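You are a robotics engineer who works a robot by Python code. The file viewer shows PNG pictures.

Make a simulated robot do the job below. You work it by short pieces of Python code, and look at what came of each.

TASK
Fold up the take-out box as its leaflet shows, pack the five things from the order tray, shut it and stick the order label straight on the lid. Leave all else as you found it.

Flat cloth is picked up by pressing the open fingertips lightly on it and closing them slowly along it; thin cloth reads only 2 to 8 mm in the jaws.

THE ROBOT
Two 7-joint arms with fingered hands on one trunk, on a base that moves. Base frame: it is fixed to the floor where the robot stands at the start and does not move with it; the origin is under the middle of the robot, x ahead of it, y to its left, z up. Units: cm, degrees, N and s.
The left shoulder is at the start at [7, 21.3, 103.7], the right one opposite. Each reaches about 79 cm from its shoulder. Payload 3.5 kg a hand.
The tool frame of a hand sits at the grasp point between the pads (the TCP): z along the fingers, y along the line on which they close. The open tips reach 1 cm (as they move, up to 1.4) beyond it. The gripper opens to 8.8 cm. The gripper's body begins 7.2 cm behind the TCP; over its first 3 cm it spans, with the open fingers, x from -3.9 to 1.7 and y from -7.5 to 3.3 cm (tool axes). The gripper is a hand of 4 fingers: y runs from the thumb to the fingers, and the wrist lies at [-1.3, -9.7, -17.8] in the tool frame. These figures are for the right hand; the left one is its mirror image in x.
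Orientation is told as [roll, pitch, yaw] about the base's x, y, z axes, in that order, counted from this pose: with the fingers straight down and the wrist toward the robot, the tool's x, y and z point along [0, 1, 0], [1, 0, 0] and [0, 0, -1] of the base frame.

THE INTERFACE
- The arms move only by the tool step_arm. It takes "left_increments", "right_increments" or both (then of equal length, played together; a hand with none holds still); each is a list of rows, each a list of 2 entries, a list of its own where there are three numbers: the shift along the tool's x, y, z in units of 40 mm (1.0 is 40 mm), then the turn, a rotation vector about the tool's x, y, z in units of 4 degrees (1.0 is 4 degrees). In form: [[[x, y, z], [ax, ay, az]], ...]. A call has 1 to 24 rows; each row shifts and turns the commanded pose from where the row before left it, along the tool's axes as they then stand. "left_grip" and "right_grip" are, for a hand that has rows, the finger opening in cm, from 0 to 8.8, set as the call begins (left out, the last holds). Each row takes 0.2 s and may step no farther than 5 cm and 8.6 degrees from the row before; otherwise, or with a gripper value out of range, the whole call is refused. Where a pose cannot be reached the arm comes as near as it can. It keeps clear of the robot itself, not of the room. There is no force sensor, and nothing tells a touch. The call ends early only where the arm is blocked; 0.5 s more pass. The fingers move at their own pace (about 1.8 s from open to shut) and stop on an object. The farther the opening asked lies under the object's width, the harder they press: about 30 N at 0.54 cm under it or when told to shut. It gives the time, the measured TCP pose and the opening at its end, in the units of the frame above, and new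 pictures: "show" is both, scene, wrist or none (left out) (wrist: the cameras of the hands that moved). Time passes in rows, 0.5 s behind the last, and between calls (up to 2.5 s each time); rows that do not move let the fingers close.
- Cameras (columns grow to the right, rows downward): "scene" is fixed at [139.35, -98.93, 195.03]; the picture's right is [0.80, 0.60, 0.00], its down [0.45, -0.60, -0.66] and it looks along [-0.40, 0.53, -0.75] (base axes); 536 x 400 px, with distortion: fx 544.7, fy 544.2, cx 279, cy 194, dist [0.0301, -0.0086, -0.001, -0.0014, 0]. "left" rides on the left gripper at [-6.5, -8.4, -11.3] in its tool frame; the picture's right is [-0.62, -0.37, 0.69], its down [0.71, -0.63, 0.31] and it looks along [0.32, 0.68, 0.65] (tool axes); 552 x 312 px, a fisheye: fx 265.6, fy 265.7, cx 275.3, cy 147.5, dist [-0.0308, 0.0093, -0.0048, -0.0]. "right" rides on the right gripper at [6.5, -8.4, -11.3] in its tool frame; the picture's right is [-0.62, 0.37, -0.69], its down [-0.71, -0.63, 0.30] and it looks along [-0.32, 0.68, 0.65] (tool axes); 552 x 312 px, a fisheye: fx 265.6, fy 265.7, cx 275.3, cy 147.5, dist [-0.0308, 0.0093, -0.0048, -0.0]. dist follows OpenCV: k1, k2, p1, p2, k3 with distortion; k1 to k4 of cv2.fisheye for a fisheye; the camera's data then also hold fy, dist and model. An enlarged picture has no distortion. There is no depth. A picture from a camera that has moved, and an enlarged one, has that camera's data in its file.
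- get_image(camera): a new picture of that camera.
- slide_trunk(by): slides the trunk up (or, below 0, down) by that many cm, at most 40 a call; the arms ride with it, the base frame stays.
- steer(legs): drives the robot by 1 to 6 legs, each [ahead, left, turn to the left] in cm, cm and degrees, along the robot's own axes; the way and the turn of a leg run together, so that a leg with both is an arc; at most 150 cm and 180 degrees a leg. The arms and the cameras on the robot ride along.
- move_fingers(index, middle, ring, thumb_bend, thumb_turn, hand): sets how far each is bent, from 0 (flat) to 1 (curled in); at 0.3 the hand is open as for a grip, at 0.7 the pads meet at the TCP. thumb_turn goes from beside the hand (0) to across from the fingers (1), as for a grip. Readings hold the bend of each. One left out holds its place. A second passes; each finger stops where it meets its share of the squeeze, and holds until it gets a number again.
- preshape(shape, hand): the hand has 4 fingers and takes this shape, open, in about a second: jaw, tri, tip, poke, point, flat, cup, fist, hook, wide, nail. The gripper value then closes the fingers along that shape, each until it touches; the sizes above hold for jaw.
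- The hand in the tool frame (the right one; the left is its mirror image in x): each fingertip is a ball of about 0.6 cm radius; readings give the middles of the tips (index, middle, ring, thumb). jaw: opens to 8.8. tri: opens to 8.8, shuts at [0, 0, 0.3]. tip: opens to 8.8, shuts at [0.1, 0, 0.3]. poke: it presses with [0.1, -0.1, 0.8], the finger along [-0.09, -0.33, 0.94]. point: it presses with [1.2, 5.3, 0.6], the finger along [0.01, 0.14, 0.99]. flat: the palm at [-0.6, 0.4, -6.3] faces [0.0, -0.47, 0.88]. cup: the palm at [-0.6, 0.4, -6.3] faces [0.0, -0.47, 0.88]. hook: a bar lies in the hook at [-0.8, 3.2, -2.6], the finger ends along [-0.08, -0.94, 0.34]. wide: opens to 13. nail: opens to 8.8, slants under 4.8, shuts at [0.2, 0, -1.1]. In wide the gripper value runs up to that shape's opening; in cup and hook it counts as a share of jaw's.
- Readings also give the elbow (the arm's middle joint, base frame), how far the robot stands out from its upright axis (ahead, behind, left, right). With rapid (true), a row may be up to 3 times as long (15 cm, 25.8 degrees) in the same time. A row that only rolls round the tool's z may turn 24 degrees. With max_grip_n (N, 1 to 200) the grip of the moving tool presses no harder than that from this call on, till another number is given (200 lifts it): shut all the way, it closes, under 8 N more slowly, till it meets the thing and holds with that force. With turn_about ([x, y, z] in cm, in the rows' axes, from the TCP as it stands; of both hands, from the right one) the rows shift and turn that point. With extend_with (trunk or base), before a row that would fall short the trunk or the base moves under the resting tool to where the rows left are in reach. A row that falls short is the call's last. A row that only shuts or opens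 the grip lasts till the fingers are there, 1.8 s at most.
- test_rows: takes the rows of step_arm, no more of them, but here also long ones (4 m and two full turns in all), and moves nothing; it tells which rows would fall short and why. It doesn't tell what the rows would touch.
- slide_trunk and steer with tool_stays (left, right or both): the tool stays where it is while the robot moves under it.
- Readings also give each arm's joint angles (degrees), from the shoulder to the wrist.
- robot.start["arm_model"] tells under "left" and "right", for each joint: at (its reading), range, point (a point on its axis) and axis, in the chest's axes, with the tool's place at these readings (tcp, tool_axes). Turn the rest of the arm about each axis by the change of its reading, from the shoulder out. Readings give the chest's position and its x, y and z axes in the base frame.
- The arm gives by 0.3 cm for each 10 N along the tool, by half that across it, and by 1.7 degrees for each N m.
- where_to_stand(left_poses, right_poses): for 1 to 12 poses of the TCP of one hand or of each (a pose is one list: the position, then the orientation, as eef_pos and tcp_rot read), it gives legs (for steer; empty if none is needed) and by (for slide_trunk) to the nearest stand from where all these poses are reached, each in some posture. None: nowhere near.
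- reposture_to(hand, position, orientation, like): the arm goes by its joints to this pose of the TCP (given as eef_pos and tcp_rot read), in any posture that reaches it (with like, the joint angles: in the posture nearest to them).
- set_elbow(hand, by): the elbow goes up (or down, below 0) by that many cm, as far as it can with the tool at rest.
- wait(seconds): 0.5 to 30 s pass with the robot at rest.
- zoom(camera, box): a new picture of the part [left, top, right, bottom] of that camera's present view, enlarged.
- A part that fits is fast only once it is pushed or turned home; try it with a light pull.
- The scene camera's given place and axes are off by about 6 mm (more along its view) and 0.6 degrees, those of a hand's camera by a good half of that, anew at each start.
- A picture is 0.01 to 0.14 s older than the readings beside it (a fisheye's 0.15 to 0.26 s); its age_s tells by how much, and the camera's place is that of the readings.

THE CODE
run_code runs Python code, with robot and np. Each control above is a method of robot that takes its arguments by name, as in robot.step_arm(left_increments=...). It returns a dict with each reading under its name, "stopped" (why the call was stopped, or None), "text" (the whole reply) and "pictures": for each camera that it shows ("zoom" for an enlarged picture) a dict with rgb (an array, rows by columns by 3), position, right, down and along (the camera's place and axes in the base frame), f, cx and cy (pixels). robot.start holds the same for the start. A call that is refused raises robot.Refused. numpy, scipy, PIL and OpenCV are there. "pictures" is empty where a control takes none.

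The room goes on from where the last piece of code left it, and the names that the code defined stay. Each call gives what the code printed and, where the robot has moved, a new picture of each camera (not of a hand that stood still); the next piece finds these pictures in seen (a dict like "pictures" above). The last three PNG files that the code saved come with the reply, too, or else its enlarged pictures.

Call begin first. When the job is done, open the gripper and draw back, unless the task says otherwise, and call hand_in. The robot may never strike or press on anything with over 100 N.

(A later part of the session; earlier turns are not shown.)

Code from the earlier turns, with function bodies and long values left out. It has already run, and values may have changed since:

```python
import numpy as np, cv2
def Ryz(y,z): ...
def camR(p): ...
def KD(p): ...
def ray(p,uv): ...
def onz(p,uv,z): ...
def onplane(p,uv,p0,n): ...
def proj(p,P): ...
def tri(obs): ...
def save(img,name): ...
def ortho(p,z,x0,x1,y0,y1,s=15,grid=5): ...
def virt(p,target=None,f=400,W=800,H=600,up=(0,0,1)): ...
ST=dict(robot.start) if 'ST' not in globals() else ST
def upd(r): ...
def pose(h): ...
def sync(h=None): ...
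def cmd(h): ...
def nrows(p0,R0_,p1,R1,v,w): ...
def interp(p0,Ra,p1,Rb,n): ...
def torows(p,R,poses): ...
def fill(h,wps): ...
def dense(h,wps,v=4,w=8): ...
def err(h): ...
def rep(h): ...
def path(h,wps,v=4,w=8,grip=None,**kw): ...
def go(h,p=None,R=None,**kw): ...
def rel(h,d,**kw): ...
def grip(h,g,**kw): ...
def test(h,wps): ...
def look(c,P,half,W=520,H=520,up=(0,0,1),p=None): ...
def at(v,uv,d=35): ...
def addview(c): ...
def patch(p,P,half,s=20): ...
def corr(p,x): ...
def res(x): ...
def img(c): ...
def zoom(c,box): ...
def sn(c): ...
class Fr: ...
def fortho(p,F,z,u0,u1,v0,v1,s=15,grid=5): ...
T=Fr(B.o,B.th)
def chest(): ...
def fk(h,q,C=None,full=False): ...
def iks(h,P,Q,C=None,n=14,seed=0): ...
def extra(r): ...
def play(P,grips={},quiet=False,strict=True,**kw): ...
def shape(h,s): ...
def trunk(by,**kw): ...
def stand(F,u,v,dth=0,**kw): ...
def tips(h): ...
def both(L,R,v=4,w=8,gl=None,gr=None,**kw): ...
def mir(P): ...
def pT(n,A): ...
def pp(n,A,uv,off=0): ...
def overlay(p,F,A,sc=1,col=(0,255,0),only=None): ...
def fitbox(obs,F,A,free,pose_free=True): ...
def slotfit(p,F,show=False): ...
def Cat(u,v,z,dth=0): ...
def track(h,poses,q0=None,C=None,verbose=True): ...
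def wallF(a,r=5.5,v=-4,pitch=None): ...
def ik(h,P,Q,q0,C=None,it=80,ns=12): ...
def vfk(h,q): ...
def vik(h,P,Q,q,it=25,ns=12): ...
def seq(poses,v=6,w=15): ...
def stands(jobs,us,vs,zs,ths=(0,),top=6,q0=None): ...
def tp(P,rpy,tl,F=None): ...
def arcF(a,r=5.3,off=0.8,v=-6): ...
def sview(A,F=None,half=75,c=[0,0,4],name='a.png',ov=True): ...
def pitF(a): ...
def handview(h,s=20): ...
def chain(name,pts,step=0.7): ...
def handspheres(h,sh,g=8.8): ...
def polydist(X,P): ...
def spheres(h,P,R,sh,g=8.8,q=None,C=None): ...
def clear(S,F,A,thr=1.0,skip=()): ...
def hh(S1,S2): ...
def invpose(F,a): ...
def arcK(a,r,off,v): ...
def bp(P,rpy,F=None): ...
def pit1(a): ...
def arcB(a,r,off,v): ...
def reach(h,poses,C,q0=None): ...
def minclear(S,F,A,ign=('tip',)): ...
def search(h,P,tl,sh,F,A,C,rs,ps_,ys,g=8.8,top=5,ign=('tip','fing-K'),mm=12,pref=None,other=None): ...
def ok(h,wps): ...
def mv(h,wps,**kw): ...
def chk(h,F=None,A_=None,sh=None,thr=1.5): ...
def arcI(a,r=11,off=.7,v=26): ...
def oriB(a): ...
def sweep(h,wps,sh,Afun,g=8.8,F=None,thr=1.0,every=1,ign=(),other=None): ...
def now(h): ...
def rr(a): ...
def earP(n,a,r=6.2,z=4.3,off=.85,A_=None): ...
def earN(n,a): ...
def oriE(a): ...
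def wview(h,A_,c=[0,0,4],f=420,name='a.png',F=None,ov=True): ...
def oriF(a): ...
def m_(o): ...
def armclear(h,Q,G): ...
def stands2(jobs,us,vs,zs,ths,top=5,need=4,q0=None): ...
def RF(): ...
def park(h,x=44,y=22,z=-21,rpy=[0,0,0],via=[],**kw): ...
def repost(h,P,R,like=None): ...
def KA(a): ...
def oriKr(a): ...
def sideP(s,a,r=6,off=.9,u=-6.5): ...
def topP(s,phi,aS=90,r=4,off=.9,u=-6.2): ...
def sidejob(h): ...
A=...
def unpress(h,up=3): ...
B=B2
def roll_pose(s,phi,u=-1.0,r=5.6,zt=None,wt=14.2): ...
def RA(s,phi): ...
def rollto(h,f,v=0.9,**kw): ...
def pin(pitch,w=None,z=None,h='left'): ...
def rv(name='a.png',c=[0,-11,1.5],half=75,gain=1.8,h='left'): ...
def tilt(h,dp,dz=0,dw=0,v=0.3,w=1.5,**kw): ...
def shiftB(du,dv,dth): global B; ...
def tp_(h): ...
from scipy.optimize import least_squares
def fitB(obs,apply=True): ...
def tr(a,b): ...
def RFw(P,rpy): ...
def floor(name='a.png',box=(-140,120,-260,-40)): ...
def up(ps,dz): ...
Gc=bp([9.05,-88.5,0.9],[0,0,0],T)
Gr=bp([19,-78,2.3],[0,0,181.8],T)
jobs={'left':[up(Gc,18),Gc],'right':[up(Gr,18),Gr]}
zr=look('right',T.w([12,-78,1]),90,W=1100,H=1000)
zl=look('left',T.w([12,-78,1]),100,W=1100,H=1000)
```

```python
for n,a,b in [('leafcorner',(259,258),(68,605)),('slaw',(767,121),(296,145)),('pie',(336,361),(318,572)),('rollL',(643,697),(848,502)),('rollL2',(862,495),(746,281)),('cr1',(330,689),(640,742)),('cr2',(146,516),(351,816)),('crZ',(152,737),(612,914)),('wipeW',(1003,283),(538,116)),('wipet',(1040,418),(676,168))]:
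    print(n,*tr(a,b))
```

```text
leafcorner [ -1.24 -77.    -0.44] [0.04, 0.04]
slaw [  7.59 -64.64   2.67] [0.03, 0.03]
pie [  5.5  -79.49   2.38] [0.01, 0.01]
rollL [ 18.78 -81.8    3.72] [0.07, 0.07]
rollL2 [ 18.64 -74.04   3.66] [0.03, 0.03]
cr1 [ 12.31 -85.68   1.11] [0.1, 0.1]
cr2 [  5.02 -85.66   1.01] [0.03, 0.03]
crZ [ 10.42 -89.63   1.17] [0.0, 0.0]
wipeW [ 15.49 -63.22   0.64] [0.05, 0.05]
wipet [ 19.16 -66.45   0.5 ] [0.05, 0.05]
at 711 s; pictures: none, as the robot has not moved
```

```python
ITEMS=dict(slaw=[7.8,-64.7],pie=[5.7,-79.6],roll=[18.8,-77.9],crackers=[8.85,-87.9],wipe=[18.0,-64.3])
Gc=bp([8.85,-88.5,1.2],[0,0,0],T)
W=[bp([9,-90,18],[0,0,15],T),up(Gc,5)]
sweep('left',W,'jaw',A,thr=6)
mv('left',W,v=3,w=5,grip=8.8)
def topv(h,c,zt,half=8,name='a.png',box=None,F=None,marks=()):
    F=F or T; p=img(h); uv=proj(p,F.w([c[0],c[1],zt]))[0]; d=np.linalg.norm(F.w([c[0],c[1],zt])-p['position']); hp=min(150,half*1.5/d*p['f'])
    Hh,Ww=p['rgb'].shape[:2]; z=zoom(h,[max(0,uv[0]-hp),max(0,uv[1]-hp),min(Ww,uv[0]+hp),min(Hh,uv[1]+hp)])
    s=int(450/half); im=np.array(fortho(z,F,zt,c[0]-half,c[0]+half,c[1]-half,c[1]+half,s=s,grid=2)).copy()
    for m in marks: cv2.circle(im,(int((c[1]+half-m[1])*s),int((c[0]+half-m[0])*s)),int(.6*s),(255,0,255),1)
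    save(im,name); return z
import cv2
z=topv('left',ITEMS['crackers'],1.3,marks=[T.l(t) for t in tips('left')])
```

```text
0 [132, 14, 25, 110, -8, -18, -72] 0.0 {}
1 [108, 14, 31, 91, -4, -25, -96] 0.0 {'ttip-table': 5.9, 'tip-table': 5.8}
left pos [89.41, -95.02, 84.65] rot [0.3, 0.1, 8.8] open 8.26 err [ 0.01 -0.11  0.12] [0.3 0.1 0. ] J [113, -7, 0, 90, -42, -17, -75] t 713.4
at 713 s; pictures: scene, left, a.png
```

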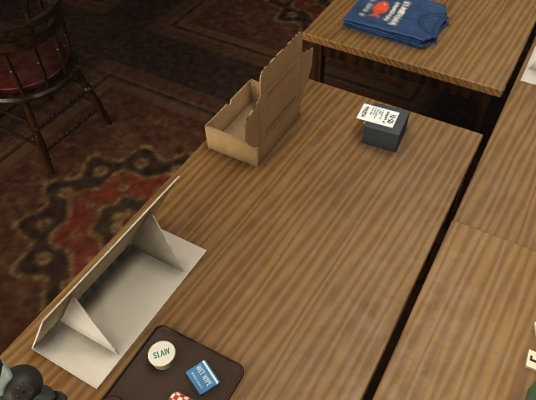

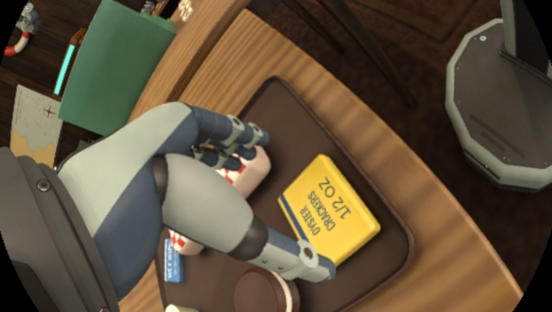

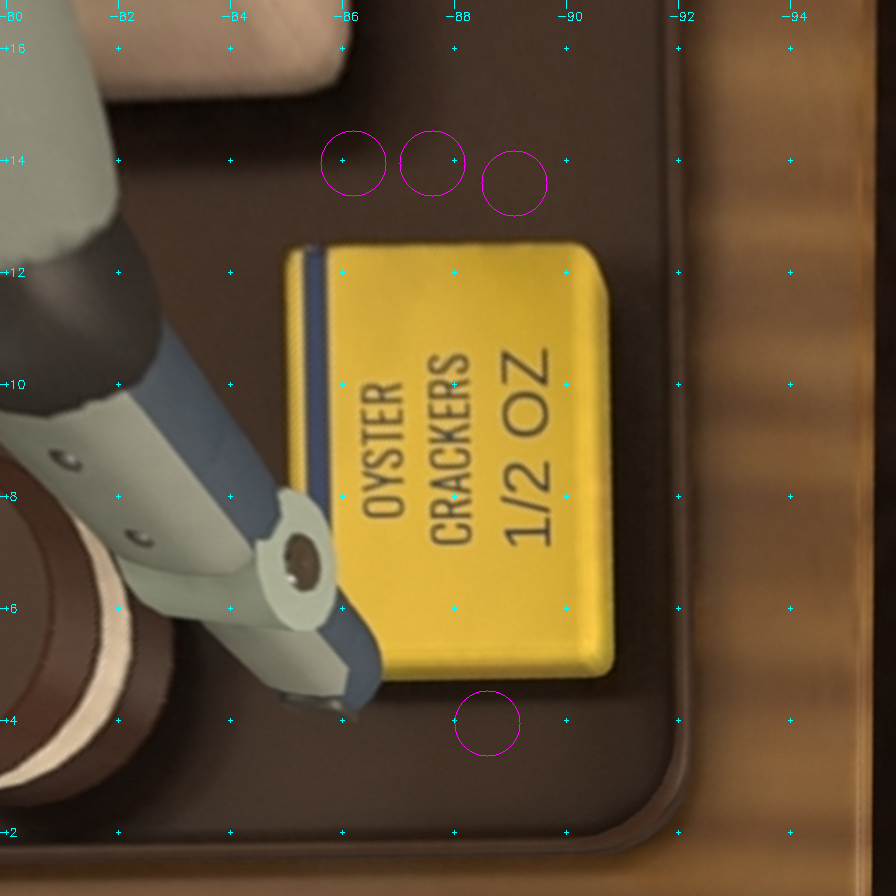

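```python
Gc=bp([8.78,-88.15,1.1],[0,0,0],T)
mv('left',[up(Gc,2.5)],v=1.5); mv('left',[Gc],v=0.6)
print([T.l(t).round(2) for t in tips('left')])
wv=lambda h,P,name='a.png',f=600: save(virt(img(h),P,f=f,W=800,H=600)['rgb'],name)
wv('left',Gc[0],'a.png')
grip('left',0.0,max_grip_n=7)
print([T.l(t).round(2) for t in tips('left')])
mv('left',[up(Gc,4)],v=0.8)
wv('left',up(Gc,4)[0],'b.png')
```

```text
left pos [89.24, -94.49, 82.12] rot [0.3, 0.1, 8.8] open 8.26 err [-0.03  0.09  0.19] [0.3 0.1 0. ] J [109, -6, 0, 86, -42, -17, -75] t 714.9
left pos [89.29, -94.6, 79.41] rot [0.2, 0.1, 8.8] open 8.26 err [ 0.02 -0.02 -0.02] [0.2 0.1 0. ] J [104, -6, 0, 82, -41, -16, -76] t 716.2
[array([ 13.52, -88.65,   0.75]), array([ 13.87, -87.19,   0.62]), array([ 13.88, -85.78,   1.16]), array([  3.87, -88.18,   1.01])]
left pos [89.3, -94.58, 79.44] rot [0.3, 0.1, 8.8] open 7.87 err [ 0.03 -0.    0.01] [0.3 0.1 0. ] J [104, -6, 0, 82, -41, -16, -76] t 717.3
[array([ 13.48, -88.67,   0.72]), array([ 12.97, -87.08,   0.91]), array([ 12.8 , -85.93,   1.11]), array([  4.26, -88.18,   0.84])]
left pos [89.33, -94.7, 83.53] rot [0.3, 0.1, 8.8] open 7.69 err [ 0.06 -0.12  0.1 ] [0.3 0.1 0. ] J [111, -6, 0, 88, -42, -18, -75] t 718.7
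at 719 s; pictures: scene, left, a.png, b.png
```

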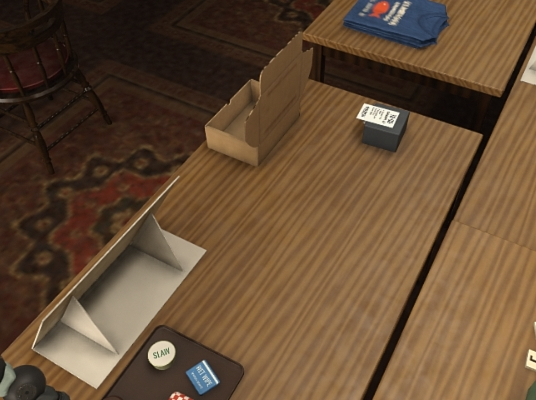

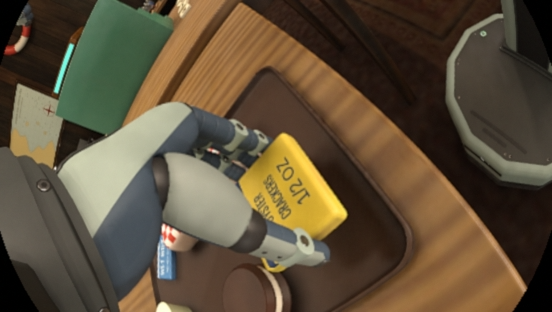

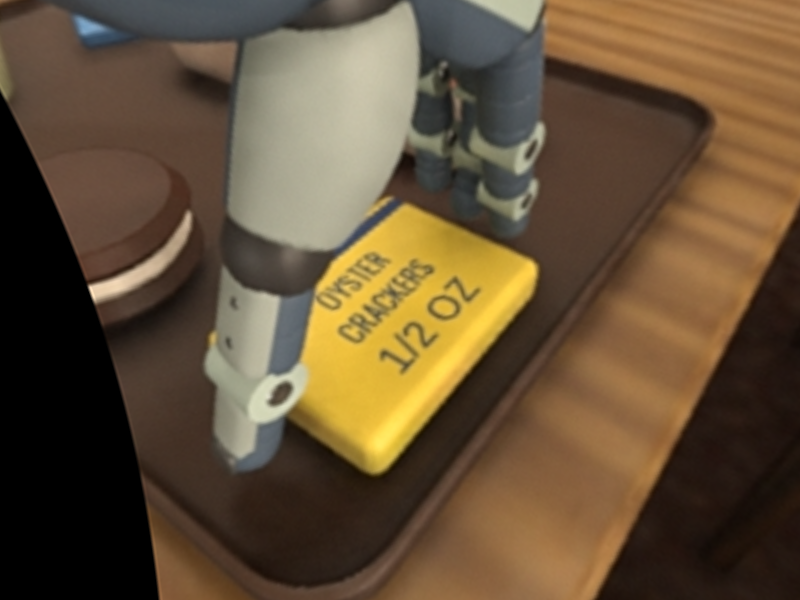

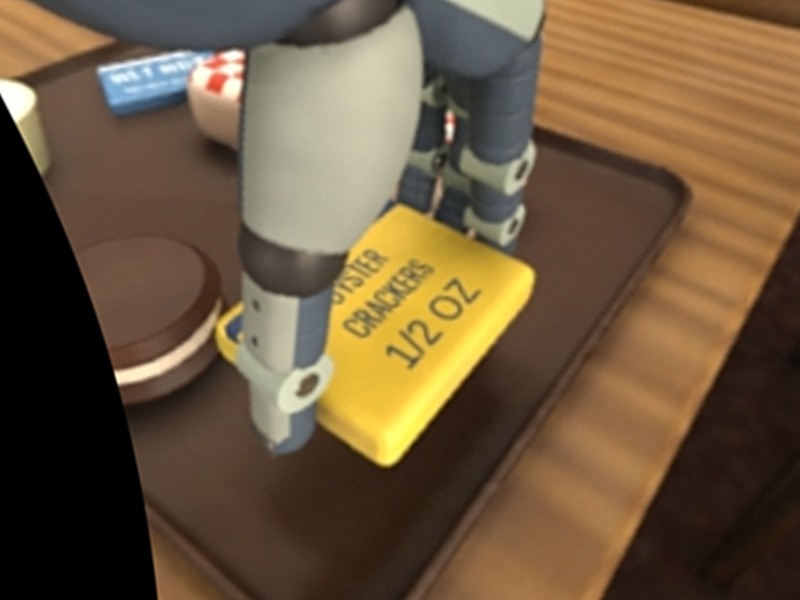

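```python
mv('left',[up(Gc,12),bp([0,-97,24],[0,0,50],T)],v=2.5,w=5)
Gr=bp([18.8,-78.3,2.4],[0,0,181.8],T)
W=[bp([22,-81,20],[0,0,170],T),up(Gr,7)]
sweep('right',W,'jaw',A,thr=6,other=now('left'))
mv('right',W,v=3,w=5,grip=8.8)
z=topv('right',ITEMS['roll'],3.8,half=10,marks=[T.l(t) for t in tips('right')])
```

```text
left pos [81.95, -104.92, 102.32] rot [-0.1, -0.1, 58.8] open 6.38 err [ 0.   -0.26 -0.01] [ 0.  -0.1  0. ] J [162, -2, -10, 140, -34, 2, -47] t 722.1
0 [117, 36, 54, 94, 29, -28, -93] 0.0 {}
1 [102, 21, 46, 73, 15, -36, -102] 0.0 {}
right pos [97.8, -83.34, 87.47] rot [-0.1, 0.3, -169.5] open 8.79 err [ 0.12 -0.03 -0.26] [ 0.2 -0.3 -0.1] J [103, 22, 46, 74, 15, -35, -102] t 725.8
at 726 s; pictures: scene, right, left, a.png
```

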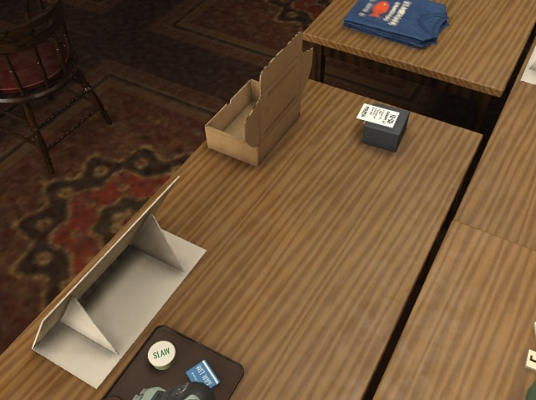

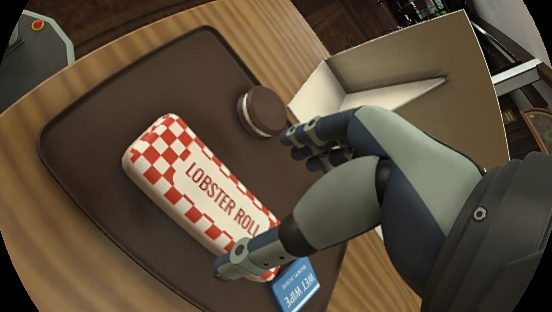

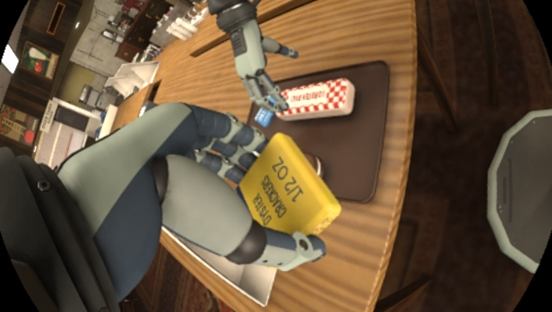

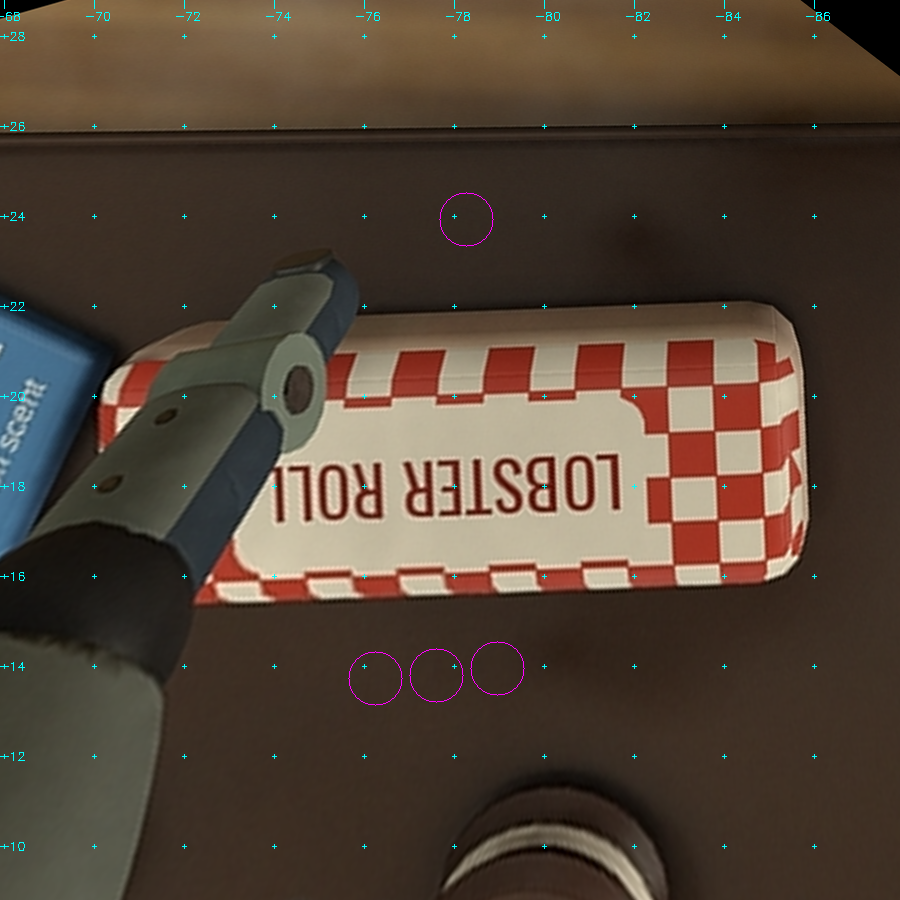

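```python
print(ST['left_opening'],ST['left_fingertips'],ST['left_bend'])
P,R=pose('left')
z=look('left',P,90,W=900,H=800); save(z['rgb'],'a.png')
mv('right',[bp([21,-90,14],[0,-15,185],T)],v=3)
print(ST['left_opening'],hh(now('left'),now('right')))
p=img('right'); print(proj(p,P))
save(virt(p,P,f=700,W=800,H=600)['rgb'],'b.png')
```

```text
6.21 [[-0.45, 3.73, 0.36], [1.11, 3.64, 0.32], [2.35, 3.59, 0.02], [-0.07, -3.67, 0.33]] [0.41, 0.43, 0.43, 0.42, 0.99]
right pos [101.67, -94.84, 92.27] rot [-0.3, -15.0, -166.2] open 8.79 err [ 0.04 -0.3  -0.06] [ 0.3  0.1 -0. ] J [110, 47, 47, 110, 10, -26, -107] t 727.3
6.15 (14.3, 'tip', 'fing')
[[341.18   4.56]]
at 727 s; pictures: scene, right, a.png, b.png
```

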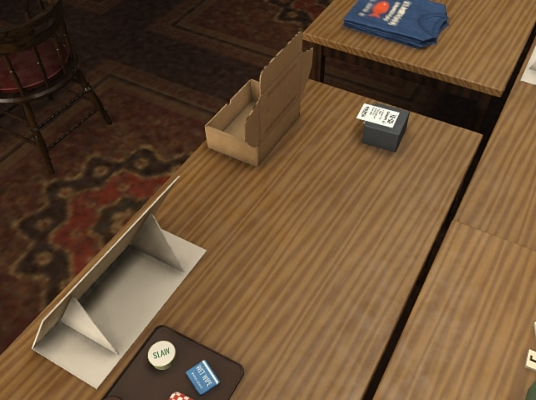

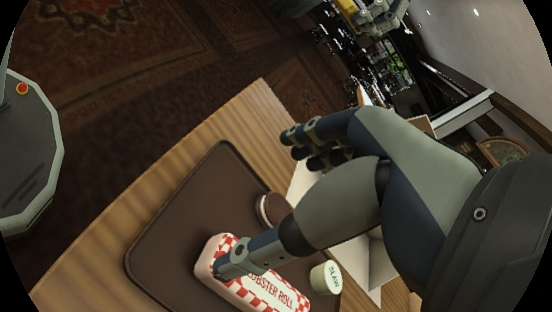

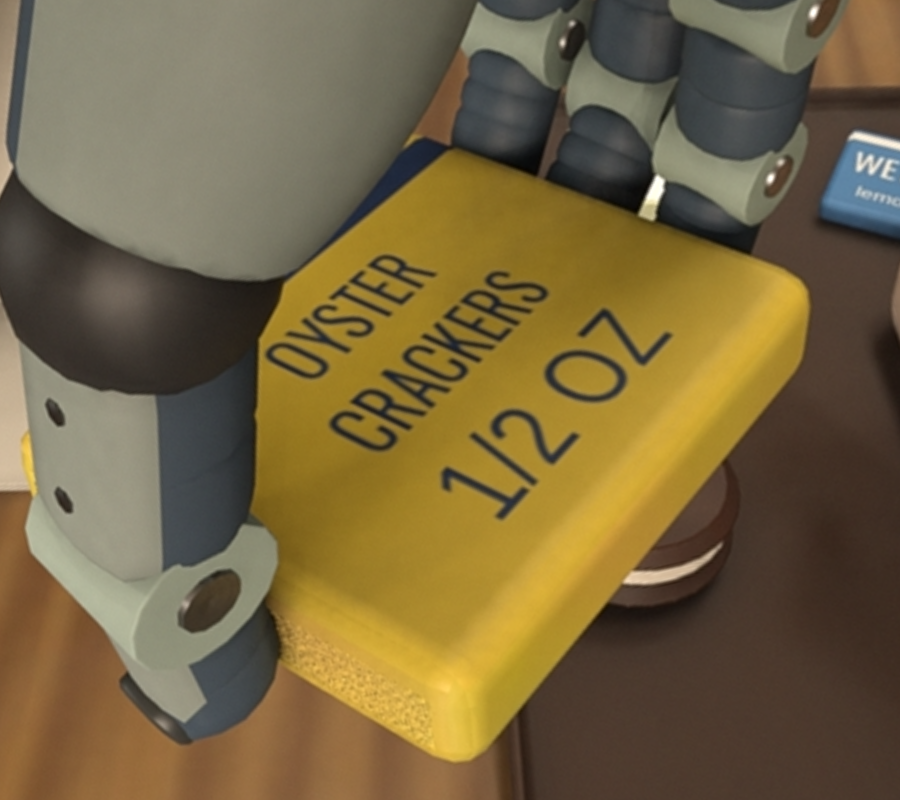

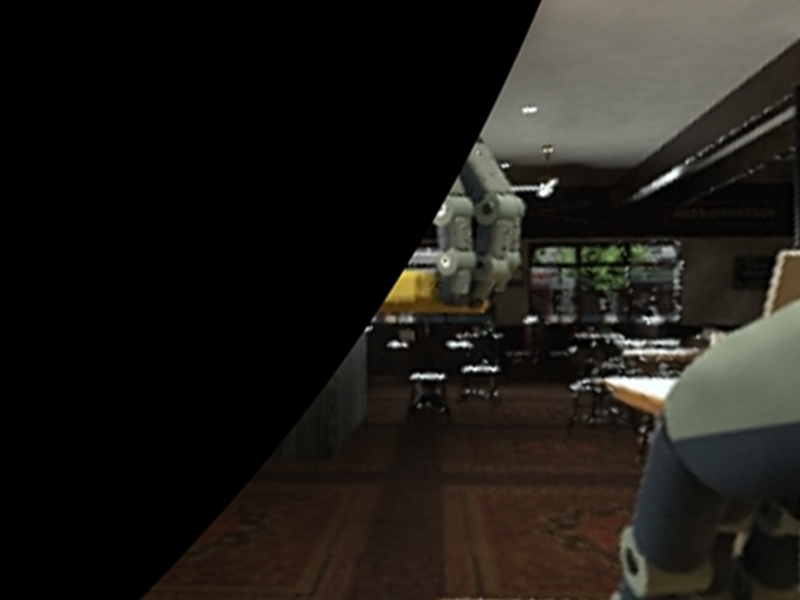

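```python
mv('right',[bp([27,-80,14],[0,0,182],T)],v=3)
mv('left',[bp([7,-88,16],[0,0,20],T),up(Gc,5)],v=2.5,w=4)
grip('left',0.0,max_grip_n=3)
for i in range(3):
    r=upd(robot.wait(seconds=2)); print(ST['left_opening'],ST['left_fingertips'])
P,R=pose('left')
z=look('left',P,90,W=900,H=800); save(z['rgb'],'a.png')
z=look('right',P,45,W=900,H=800); save(z['rgb'],'b.png')
```

```text
right pos [106.07, -83.65, 92.35] rot [0.0, -0.2, -169.1] open 8.79 err [0.03 0.09 0.02] [-0.   0.2  0.1] J [114, 35, 41, 86, 18, -39, -107] t 728.7
left pos [89.35, -94.48, 84.59] rot [0.0, 0.2, 8.7] open 6.21 err [0.08 0.1  0.16] [-0.   0.2 -0.1] J [113, -7, -1, 89, -43, -18, -74] t 731.8
left pos [89.36, -94.45, 84.59] rot [0.0, 0.0, 8.8] open 6.18 err [0.09 0.13 0.16] [0. 0. 0.] J [113, -7, -1, 89, -43, -18, -74] t 732.5
6.18 [[-0.54, 3.76, 0.48], [1.11, 3.64, 0.32], [2.35, 3.59, 0.02], [-0.02, -3.72, 0.24]]
6.18 [[-0.54, 3.76, 0.48], [1.11, 3.64, 0.32], [2.35, 3.59, 0.02], [-0.02, -3.72, 0.24]]
6.18 [[-0.54, 3.76, 0.48], [1.11, 3.64, 0.32], [2.35, 3.59, 0.02], [-0.02, -3.72, 0.24]]
at 738 s; pictures: scene, right, left, a.png, b.png
```

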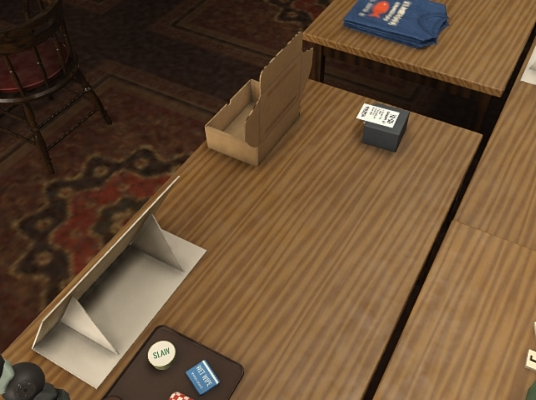

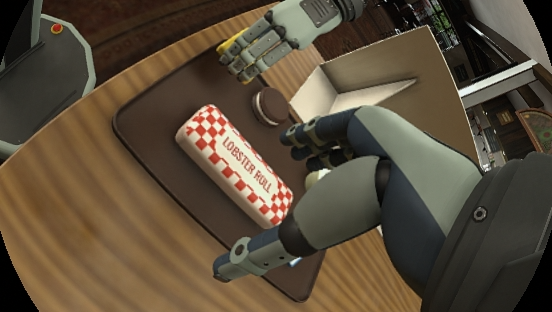

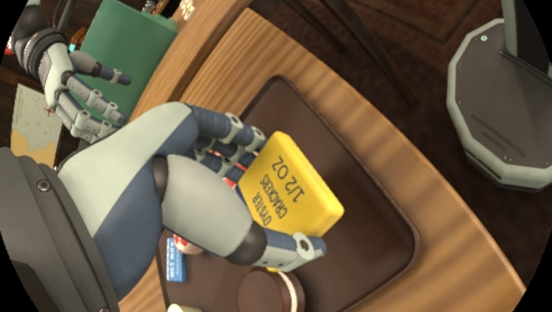

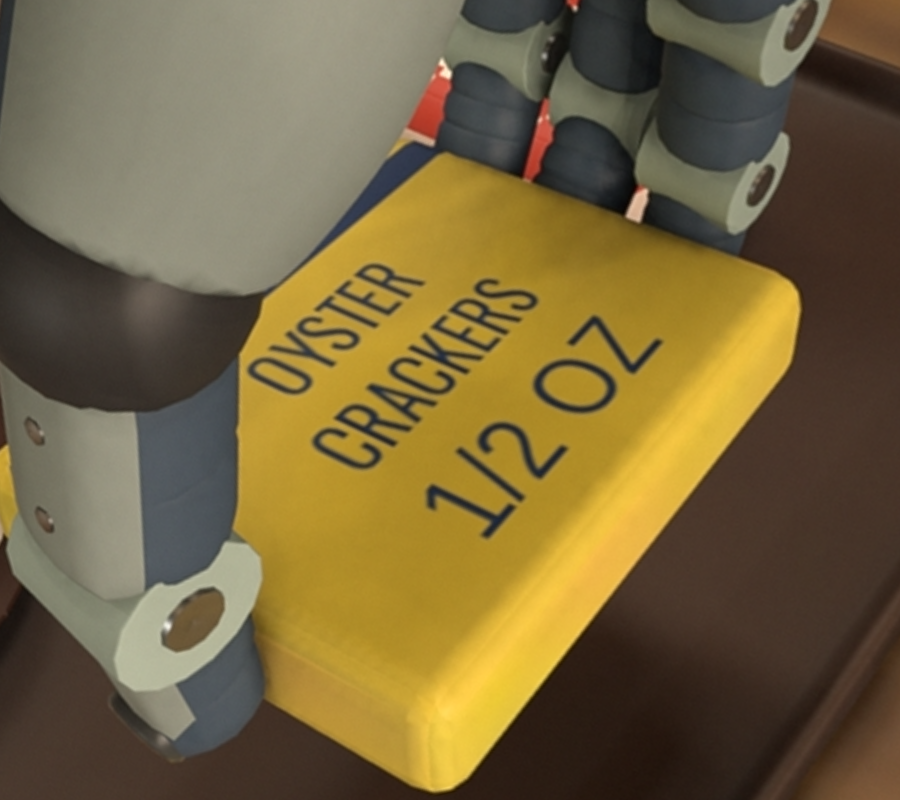

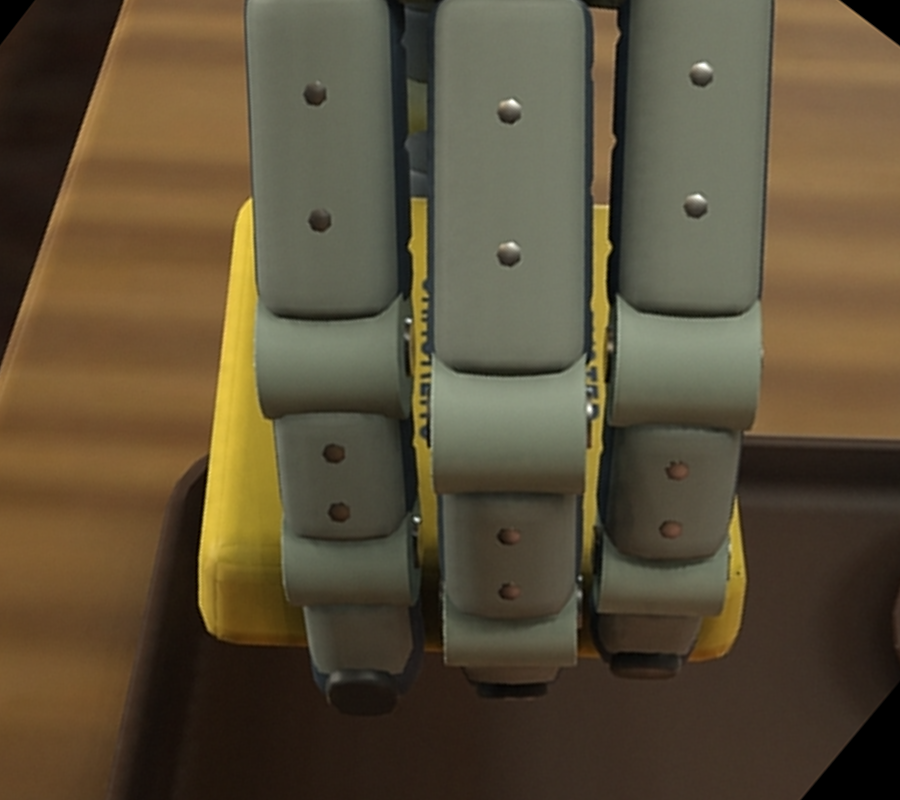

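```python
z=look('left',pose('left')[0],90,W=900,H=800)
obj=np.array([[7.83,-86.74,0],[9.85,-86.74,0],[7.30,-87.94,0],[10.39,-87.94,0],[7.3,-89.26,0],[10.3,-89.26,0]])-[8.75,-87.7,0]
px=np.array([(278,370),(390,287),(347,440),(510,303),(465,505),(622,340)],float)
from scipy.spatial.transform import Rotation as Rot
P,R=pose('left'); P0=T.l(P)
def f(x):
    Q=Rot.from_rotvec(np.radians(x[3:])).as_matrix()
    return np.concatenate([proj(z,T.w(P0+x[:3]+Q@o))[0]-p_ for o,p_ in zip(obj,px)])
r=least_squares(f,[0,.4,.3,0,0,0]); print(r.x.round(2),r.fun.round(1))
x=r.x; Q=Rot.from_rotvec(np.radians(x[3:])).as_matrix(); im=z['rgb'].copy()
C=[[3.75,2.7,0],[3.75,-2.7,0],[-3.75,-2.7,0],[-3.75,2.7,0]]
for dz in (0,-1.4):
    q=np.array([proj(z,T.w(P0+x[:3]+Q@(np.array(c)+[0,0,dz])))[0] for c in C]).astype(np.int32); cv2.polylines(im,[q],True,(0,255,0),1)
save(im,'a.png'); print([(T.l(t)-P0).round(2) for t in tips('left')])
```

```text
[-0.18  0.37  0.45 -2.27  9.18  5.68] [-1.6  2.3  1.1 -2.8 -1.5  4.5  2.8 -3.7  2.  -5.9 -2.8  5.6]
[array([ 3.76, -0.54, -0.48]), array([ 3.64,  1.11, -0.32]), array([ 3.59,  2.35, -0.02]), array([-3.72, -0.02, -0.24])]
at 738 s; pictures: a.png
```

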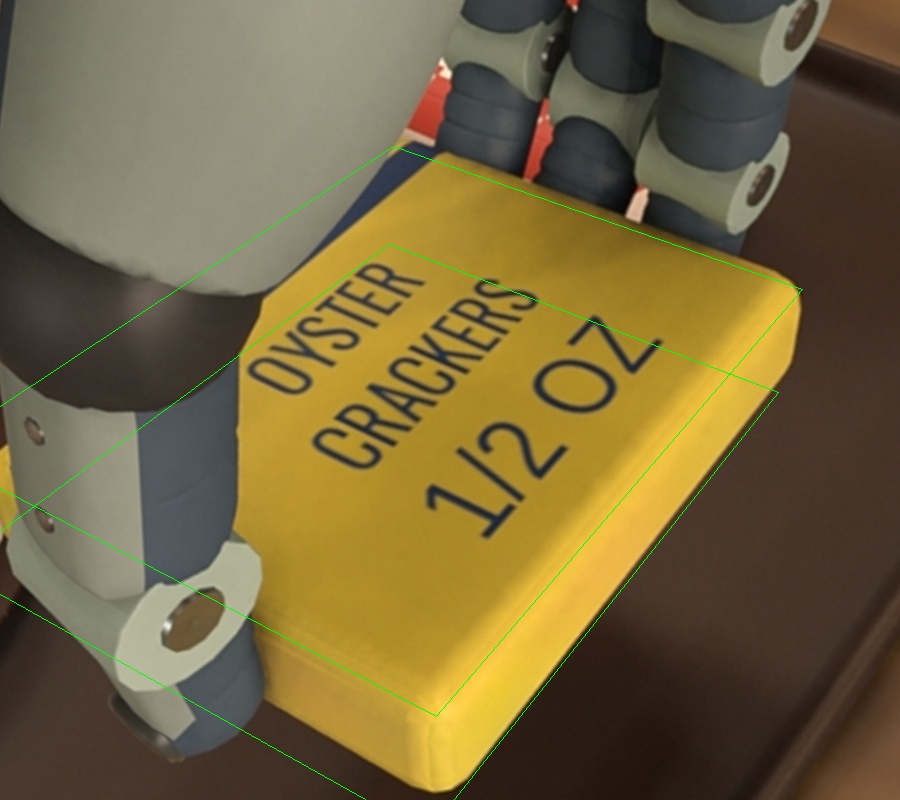

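```python
mv('left',[up(Gc,12),bp([2,-90,22],[0,0,45],T)],v=2.5,w=5)
Gr=bp([18.25,-78.35,2.3],[0,0,181.8],T)
mv('right',[up(Gr,8),up(Gr,4)],v=2.5); mv('right',[Gr],v=1.2)
grip('right',0.0,max_grip_n=10); r=upd(robot.wait(seconds=1.5))
print(ST['right_opening'],ST['right_fingertips'])
mv('right',[up(Gr,4)],v=0.8)
r=upd(robot.wait(seconds=1.5)); print(ST['right_opening'],ST['right_fingertips'],ST['left_opening'])
z=look('left',pose('right')[0],55,W=900,H=700); save(z['rgb'],'a.png')
```

```text
left pos [82.78, -97.61, 100.53] rot [-0.2, 0.2, 54.1] open 6.18 err [-0.08 -0.17  0.2 ] [-0.3 -0.   0.3] J [151, -3, -4, 122, -33, -3, -43] t 741.3
right pos [97.29, -83.47, 84.69] rot [0.0, -0.2, -169.1] open 8.79 err [ 0.15 -0.02  0.06] [-0.   0.2  0.3] J [98, 20, 46, 71, 14, -34, -104] t 743.6
right pos [97.22, -83.46, 80.74] rot [0.0, -0.2, -169.1] open 8.79 err [ 0.08 -0.01  0.11] [-0.   0.2  0.3] J [92, 18, 45, 66, 11, -34, -105] t 744.8
right pos [97.27, -83.46, 80.75] rot [0.0, -0.1, -169.1] open 5.33 err [ 0.13 -0.01  0.12] [-0.   0.1  0.3] J [92, 18, 45, 66, 11, -34, -105] t 746.5
5.27 [[0.45, 3.26, 0.26], [-0.9, 3.18, 0.27], [-2.27, 3.25, 0.0], [-0.02, -3.37, 0.11]]
right pos [97.34, -83.36, 84.62] rot [-0.1, -0.2, -169.1] open 5.28 err [ 0.2   0.09 -0.01] [0.1 0.2 0.3] J [99, 20, 45, 72, 13, -34, -103] t 749.3
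5.34 [[0.5, 3.21, 0.47], [-0.88, 3.32, 0.29], [-2.27, 3.25, 0.0], [0.03, -3.31, 0.2]] 6.44
at 751 s; pictures: scene, right, left, a.png
```

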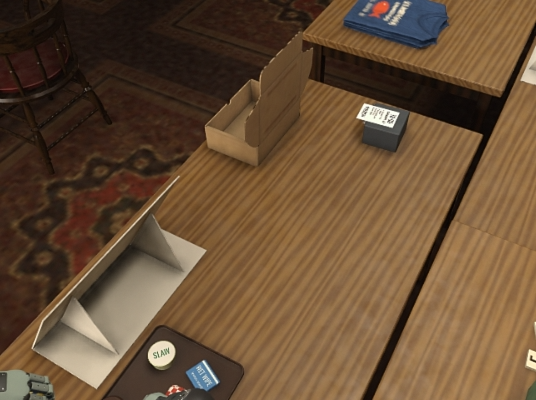

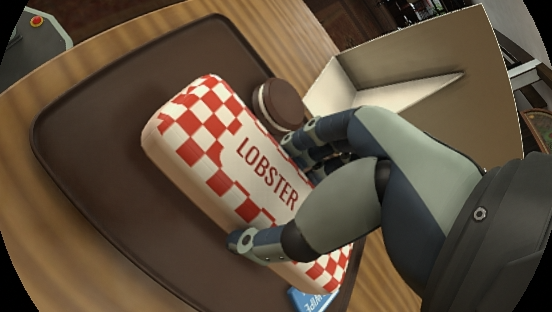

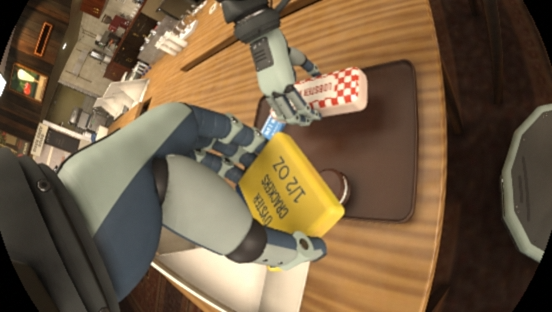

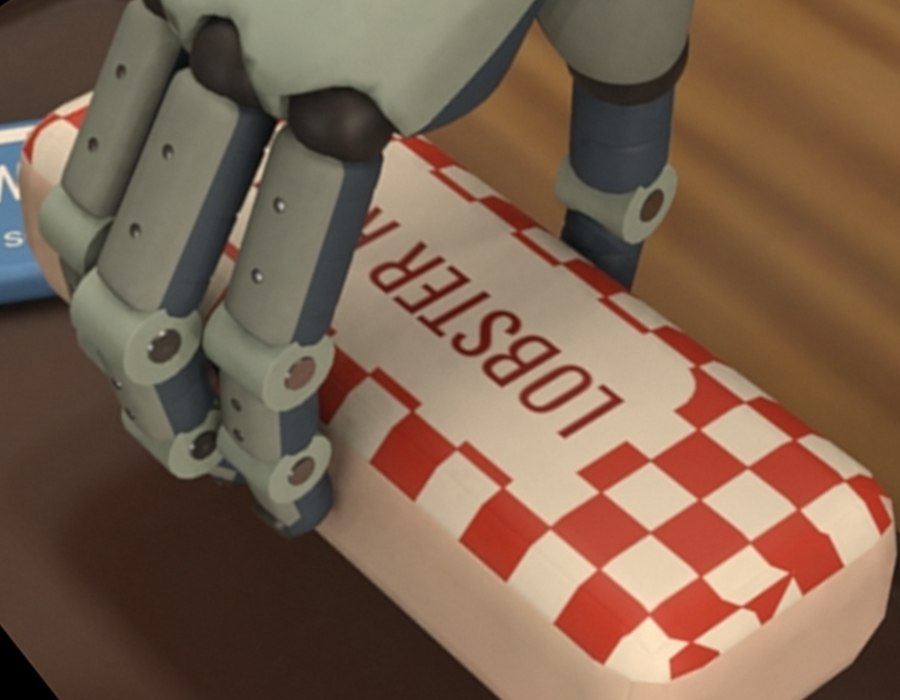

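```python
mv('right',[up(Gr,12),bp([30,-84,22],[0,0,140],T)],v=2.5,w=5)
stand(T,14,-146,dth=96)
trunk(10)
both([RFw([50,20,-16],[0,0,-10])],[RFw([50,-20,-16],[0,0,10])],v=3,w=5)
print(ST['left_opening'],ST['right_opening'],T.l(pose('left')[0]),T.l(pose('right')[0]))
stand(T,14,-146,dth=0)
stand(T,-70,-140,dth=0)
print(ST['left_opening'],ST['right_opening'])
```

```text
right pos [109.75, -87.26, 100.4] rot [-0.1, 0.2, 149.0] open 5.36 err [ 0.14 -0.02  0.07] [-0.  -0.2  0.2] J [131, 54, 48, 116, 37, -7, -70] t 754.6
[] None [103.11, -151.04, 104.5] [  13.85 -146.06]
[] None [102.96, -150.41, 127.54]
left pos [70.92, -107.51, 111.72] rot [0.2, -0.2, 94.7] open 6.44 err [-0.31  0.13  0.18] [0.2 0.2 0.2] J [154, -5, -11, 123, -18, 5, -10] t 760.6
right pos [109.87, -97.6, 111.72] rot [-0.3, -0.1, 114.7] open 5.21 err [-0.08  0.03  0.18] [ 0.2 -0.2  0.2] J [136, 46, 48, 121, 51, 10, -30] t 760.6
6.44 5.21 [-11.33 -98.14  33.39] [ 28.67 -94.28  33.39]
[] None [103.52, -150.76, 8.8] [  14.3  -145.85]
[] None [19.04, -159.04, 10.0] [ -70.46 -141.16]
6.44 5.17
at 770 s; pictures: scene, right, left
```

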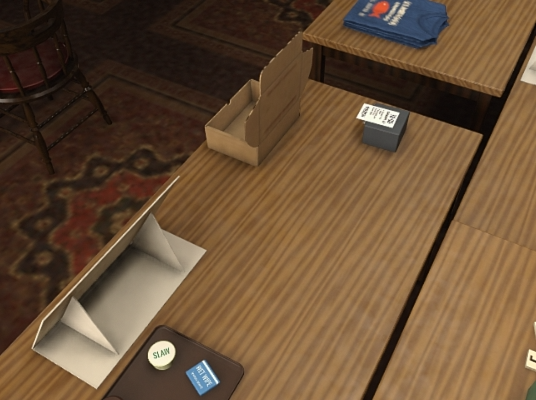

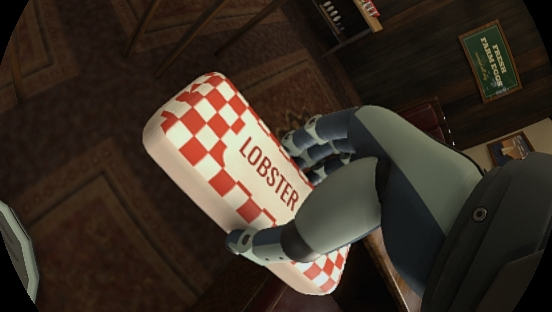

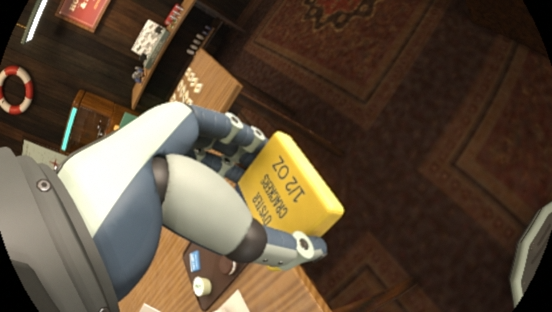

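```python
stand(T,-72,-60,dth=0); stand(T,-72,11,dth=0)
A.update(L=-2)
for pt in (0,-8,-15):
    for u in (2.5,3.2,4.0):
        P,R=bp([u,-2.4,2.3],[0,pt,0]); print(pt,u,{k:v for k,v in clear(spheres('right',P,R,'jaw',6.4),B,A,0.8).items()})
for u in (1,1.5,2):
    P,R=bp([u,7.8,1.1],[0,0,0]); print(u,{k:v for k,v in clear(spheres('left',P,R,'jaw',8.3),B,A,0.8).items()})
jobs={'right':[bp([3,-2.4,14],[0,-8,0]),bp([3,-2.4,2.3],[0,-8,0])],'left':[bp([1.5,7.8,14],[0,0,0]),bp([1.5,7.8,1.1],[0,0,0])]}
stands2(jobs,[-70,-65,-60,-55],[5,11,17],[105,110,115,120,125],[0])
```

```text
[] None [3.54, -78.66, 10.0] [-73.53 -59.35]
[] None [-4.62, -8.87, 8.6] [-70.96  10.86]
0 2.5 {}
0 3.2 {'fing-K': 0.5, 'tip-K': 0.8}
0 4.0 {'fing-K': -0.3, 'tip-K': 0.0}
-8 2.5 {}
-8 3.2 {}
-8 4.0 {'fing-K': 0.2, 'tip-K': 0.2}
-15 2.5 {'ttip-base': 0.5}
-15 3.2 {'ttip-base': 0.5}
-15 4.0 {'ttip-base': 0.5, 'fing-K': 0.4, 'tip-K': 0.4}
1 {'ttip-base': 0.3, 'tip-base': 0.2, 'ttip-table': 0.8, 'tip-table': 0.7}
1.5 {'ttip-base': 0.3, 'tip-base': 0.2, 'ttip-table': 0.8, 'tip-table': 0.7}
2 {'ttip-base': 0.3, 'tip-base': 0.2, 'ttip-table': 0.8, 'tip-table': 0.7}
[-65.0, 11.0, 125.0, 0.0] margin 27 clr 32.6 | r 27 [98, 5, 55, 91, 52, 37, -5]->[79, 4, 53, 75, 36, 44, -22] | l 35 [105, 14, 49, 98, 45, 27, -9]->[83, 12, 48, 80, 32, 35, -24]
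[-65.0, 11.0, 120.0, 0.0] margin 27 clr 32.1 | r 27 [108, 4, 53, 96, 54, 30, 2]->[89, 4, 52, 83, 44, 42, -11] | l 35 [113, 14, 48, 102, 47, 22, -5]->[92, 12, 47, 89, 38, 33, -16]
[-65.0, 17.0, 125.0, 0.0] margin 26 clr 33.9 | r 36 [101, 15, 50, 99, 45, 39, -10]->[83, 13, 47, 83, 28, 44, -25] | l 26 [102, 4, 53, 91, 51, 26, -4]->[79, 3, 54, 72, 39, 35, -22]
[-70.0, 11.0, 115.0, 0.0] margin 26 clr 33.9 | r 26 [112, 4, 54, 86, 52, 20, -8]->[94, 3, 53, 76, 44, 31, -16] | l 34 [117, 12, 49, 91, 46, 10, -12]->[98, 11, 48, 81, 39, 22, -19]
[-70.0, 11.0, 120.0, 0.0] margin 26 clr 33.9 | r 26 [104, 5, 56, 83, 50, 26, -11]->[85, 3, 55, 69, 38, 35, -24] | l 33 [110, 12, 49, 88, 45, 16, -14]->[89, 10, 49, 74, 35, 25, -24]
at 780 s; pictures: scene, right, left
```

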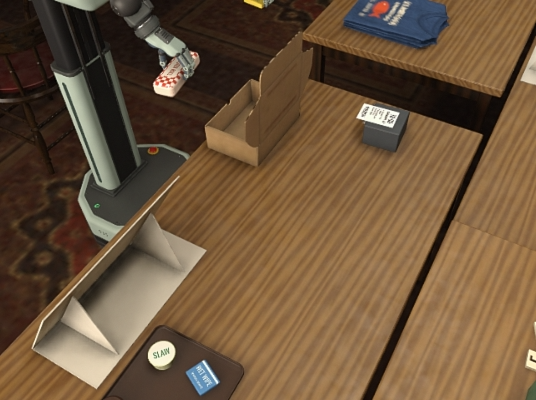

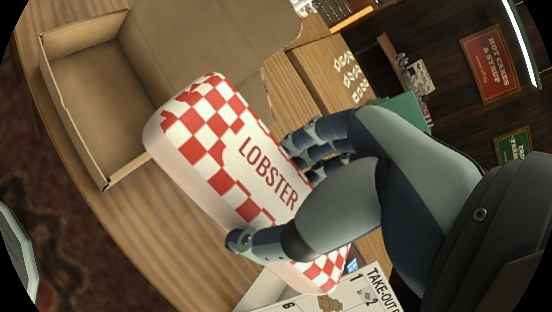

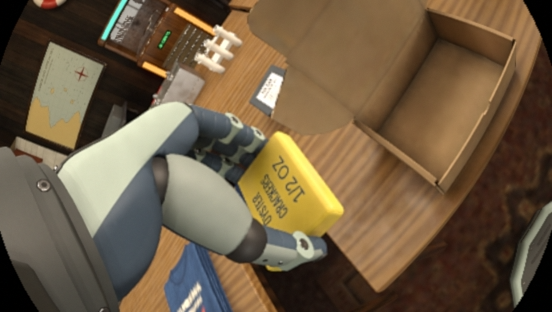

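```python
trunk(-8); stand(T,-66,11,dth=0)
wview('left',A,c=[0,0,3],f=700,name='a.png')
Pr=bp([3.2,-2.4,2.35],[0,0,0])
mv('right',[bp([0,-6,20],[0,0,5]),up(Pr,12)],v=2.5,w=5)
print(hh(now('left'),now('right')),chk('right',thr=3))
wview('right',A,c=[0,0,3],f=450,name='b.png')
```

```text
[] None [-4.76, -8.85, 119.75]
[] None [-0.39, -7.95, 8.4] [-66.64  11.13]
right pos [56.13, -1.41, 92.54] rot [0.1, 0.1, 8.3] open 5.31 err [-0.15  0.08 -0.14] [ 0.1  0.1 -0. ] J [110, 3, 53, 89, 51, 16, -4] t 786.0
(12.6, 'tip', 'cam') {'fing-L': 1.2, 'tip-L': 1.6}
at 786 s; pictures: scene, right, left, a.png, b.png
```

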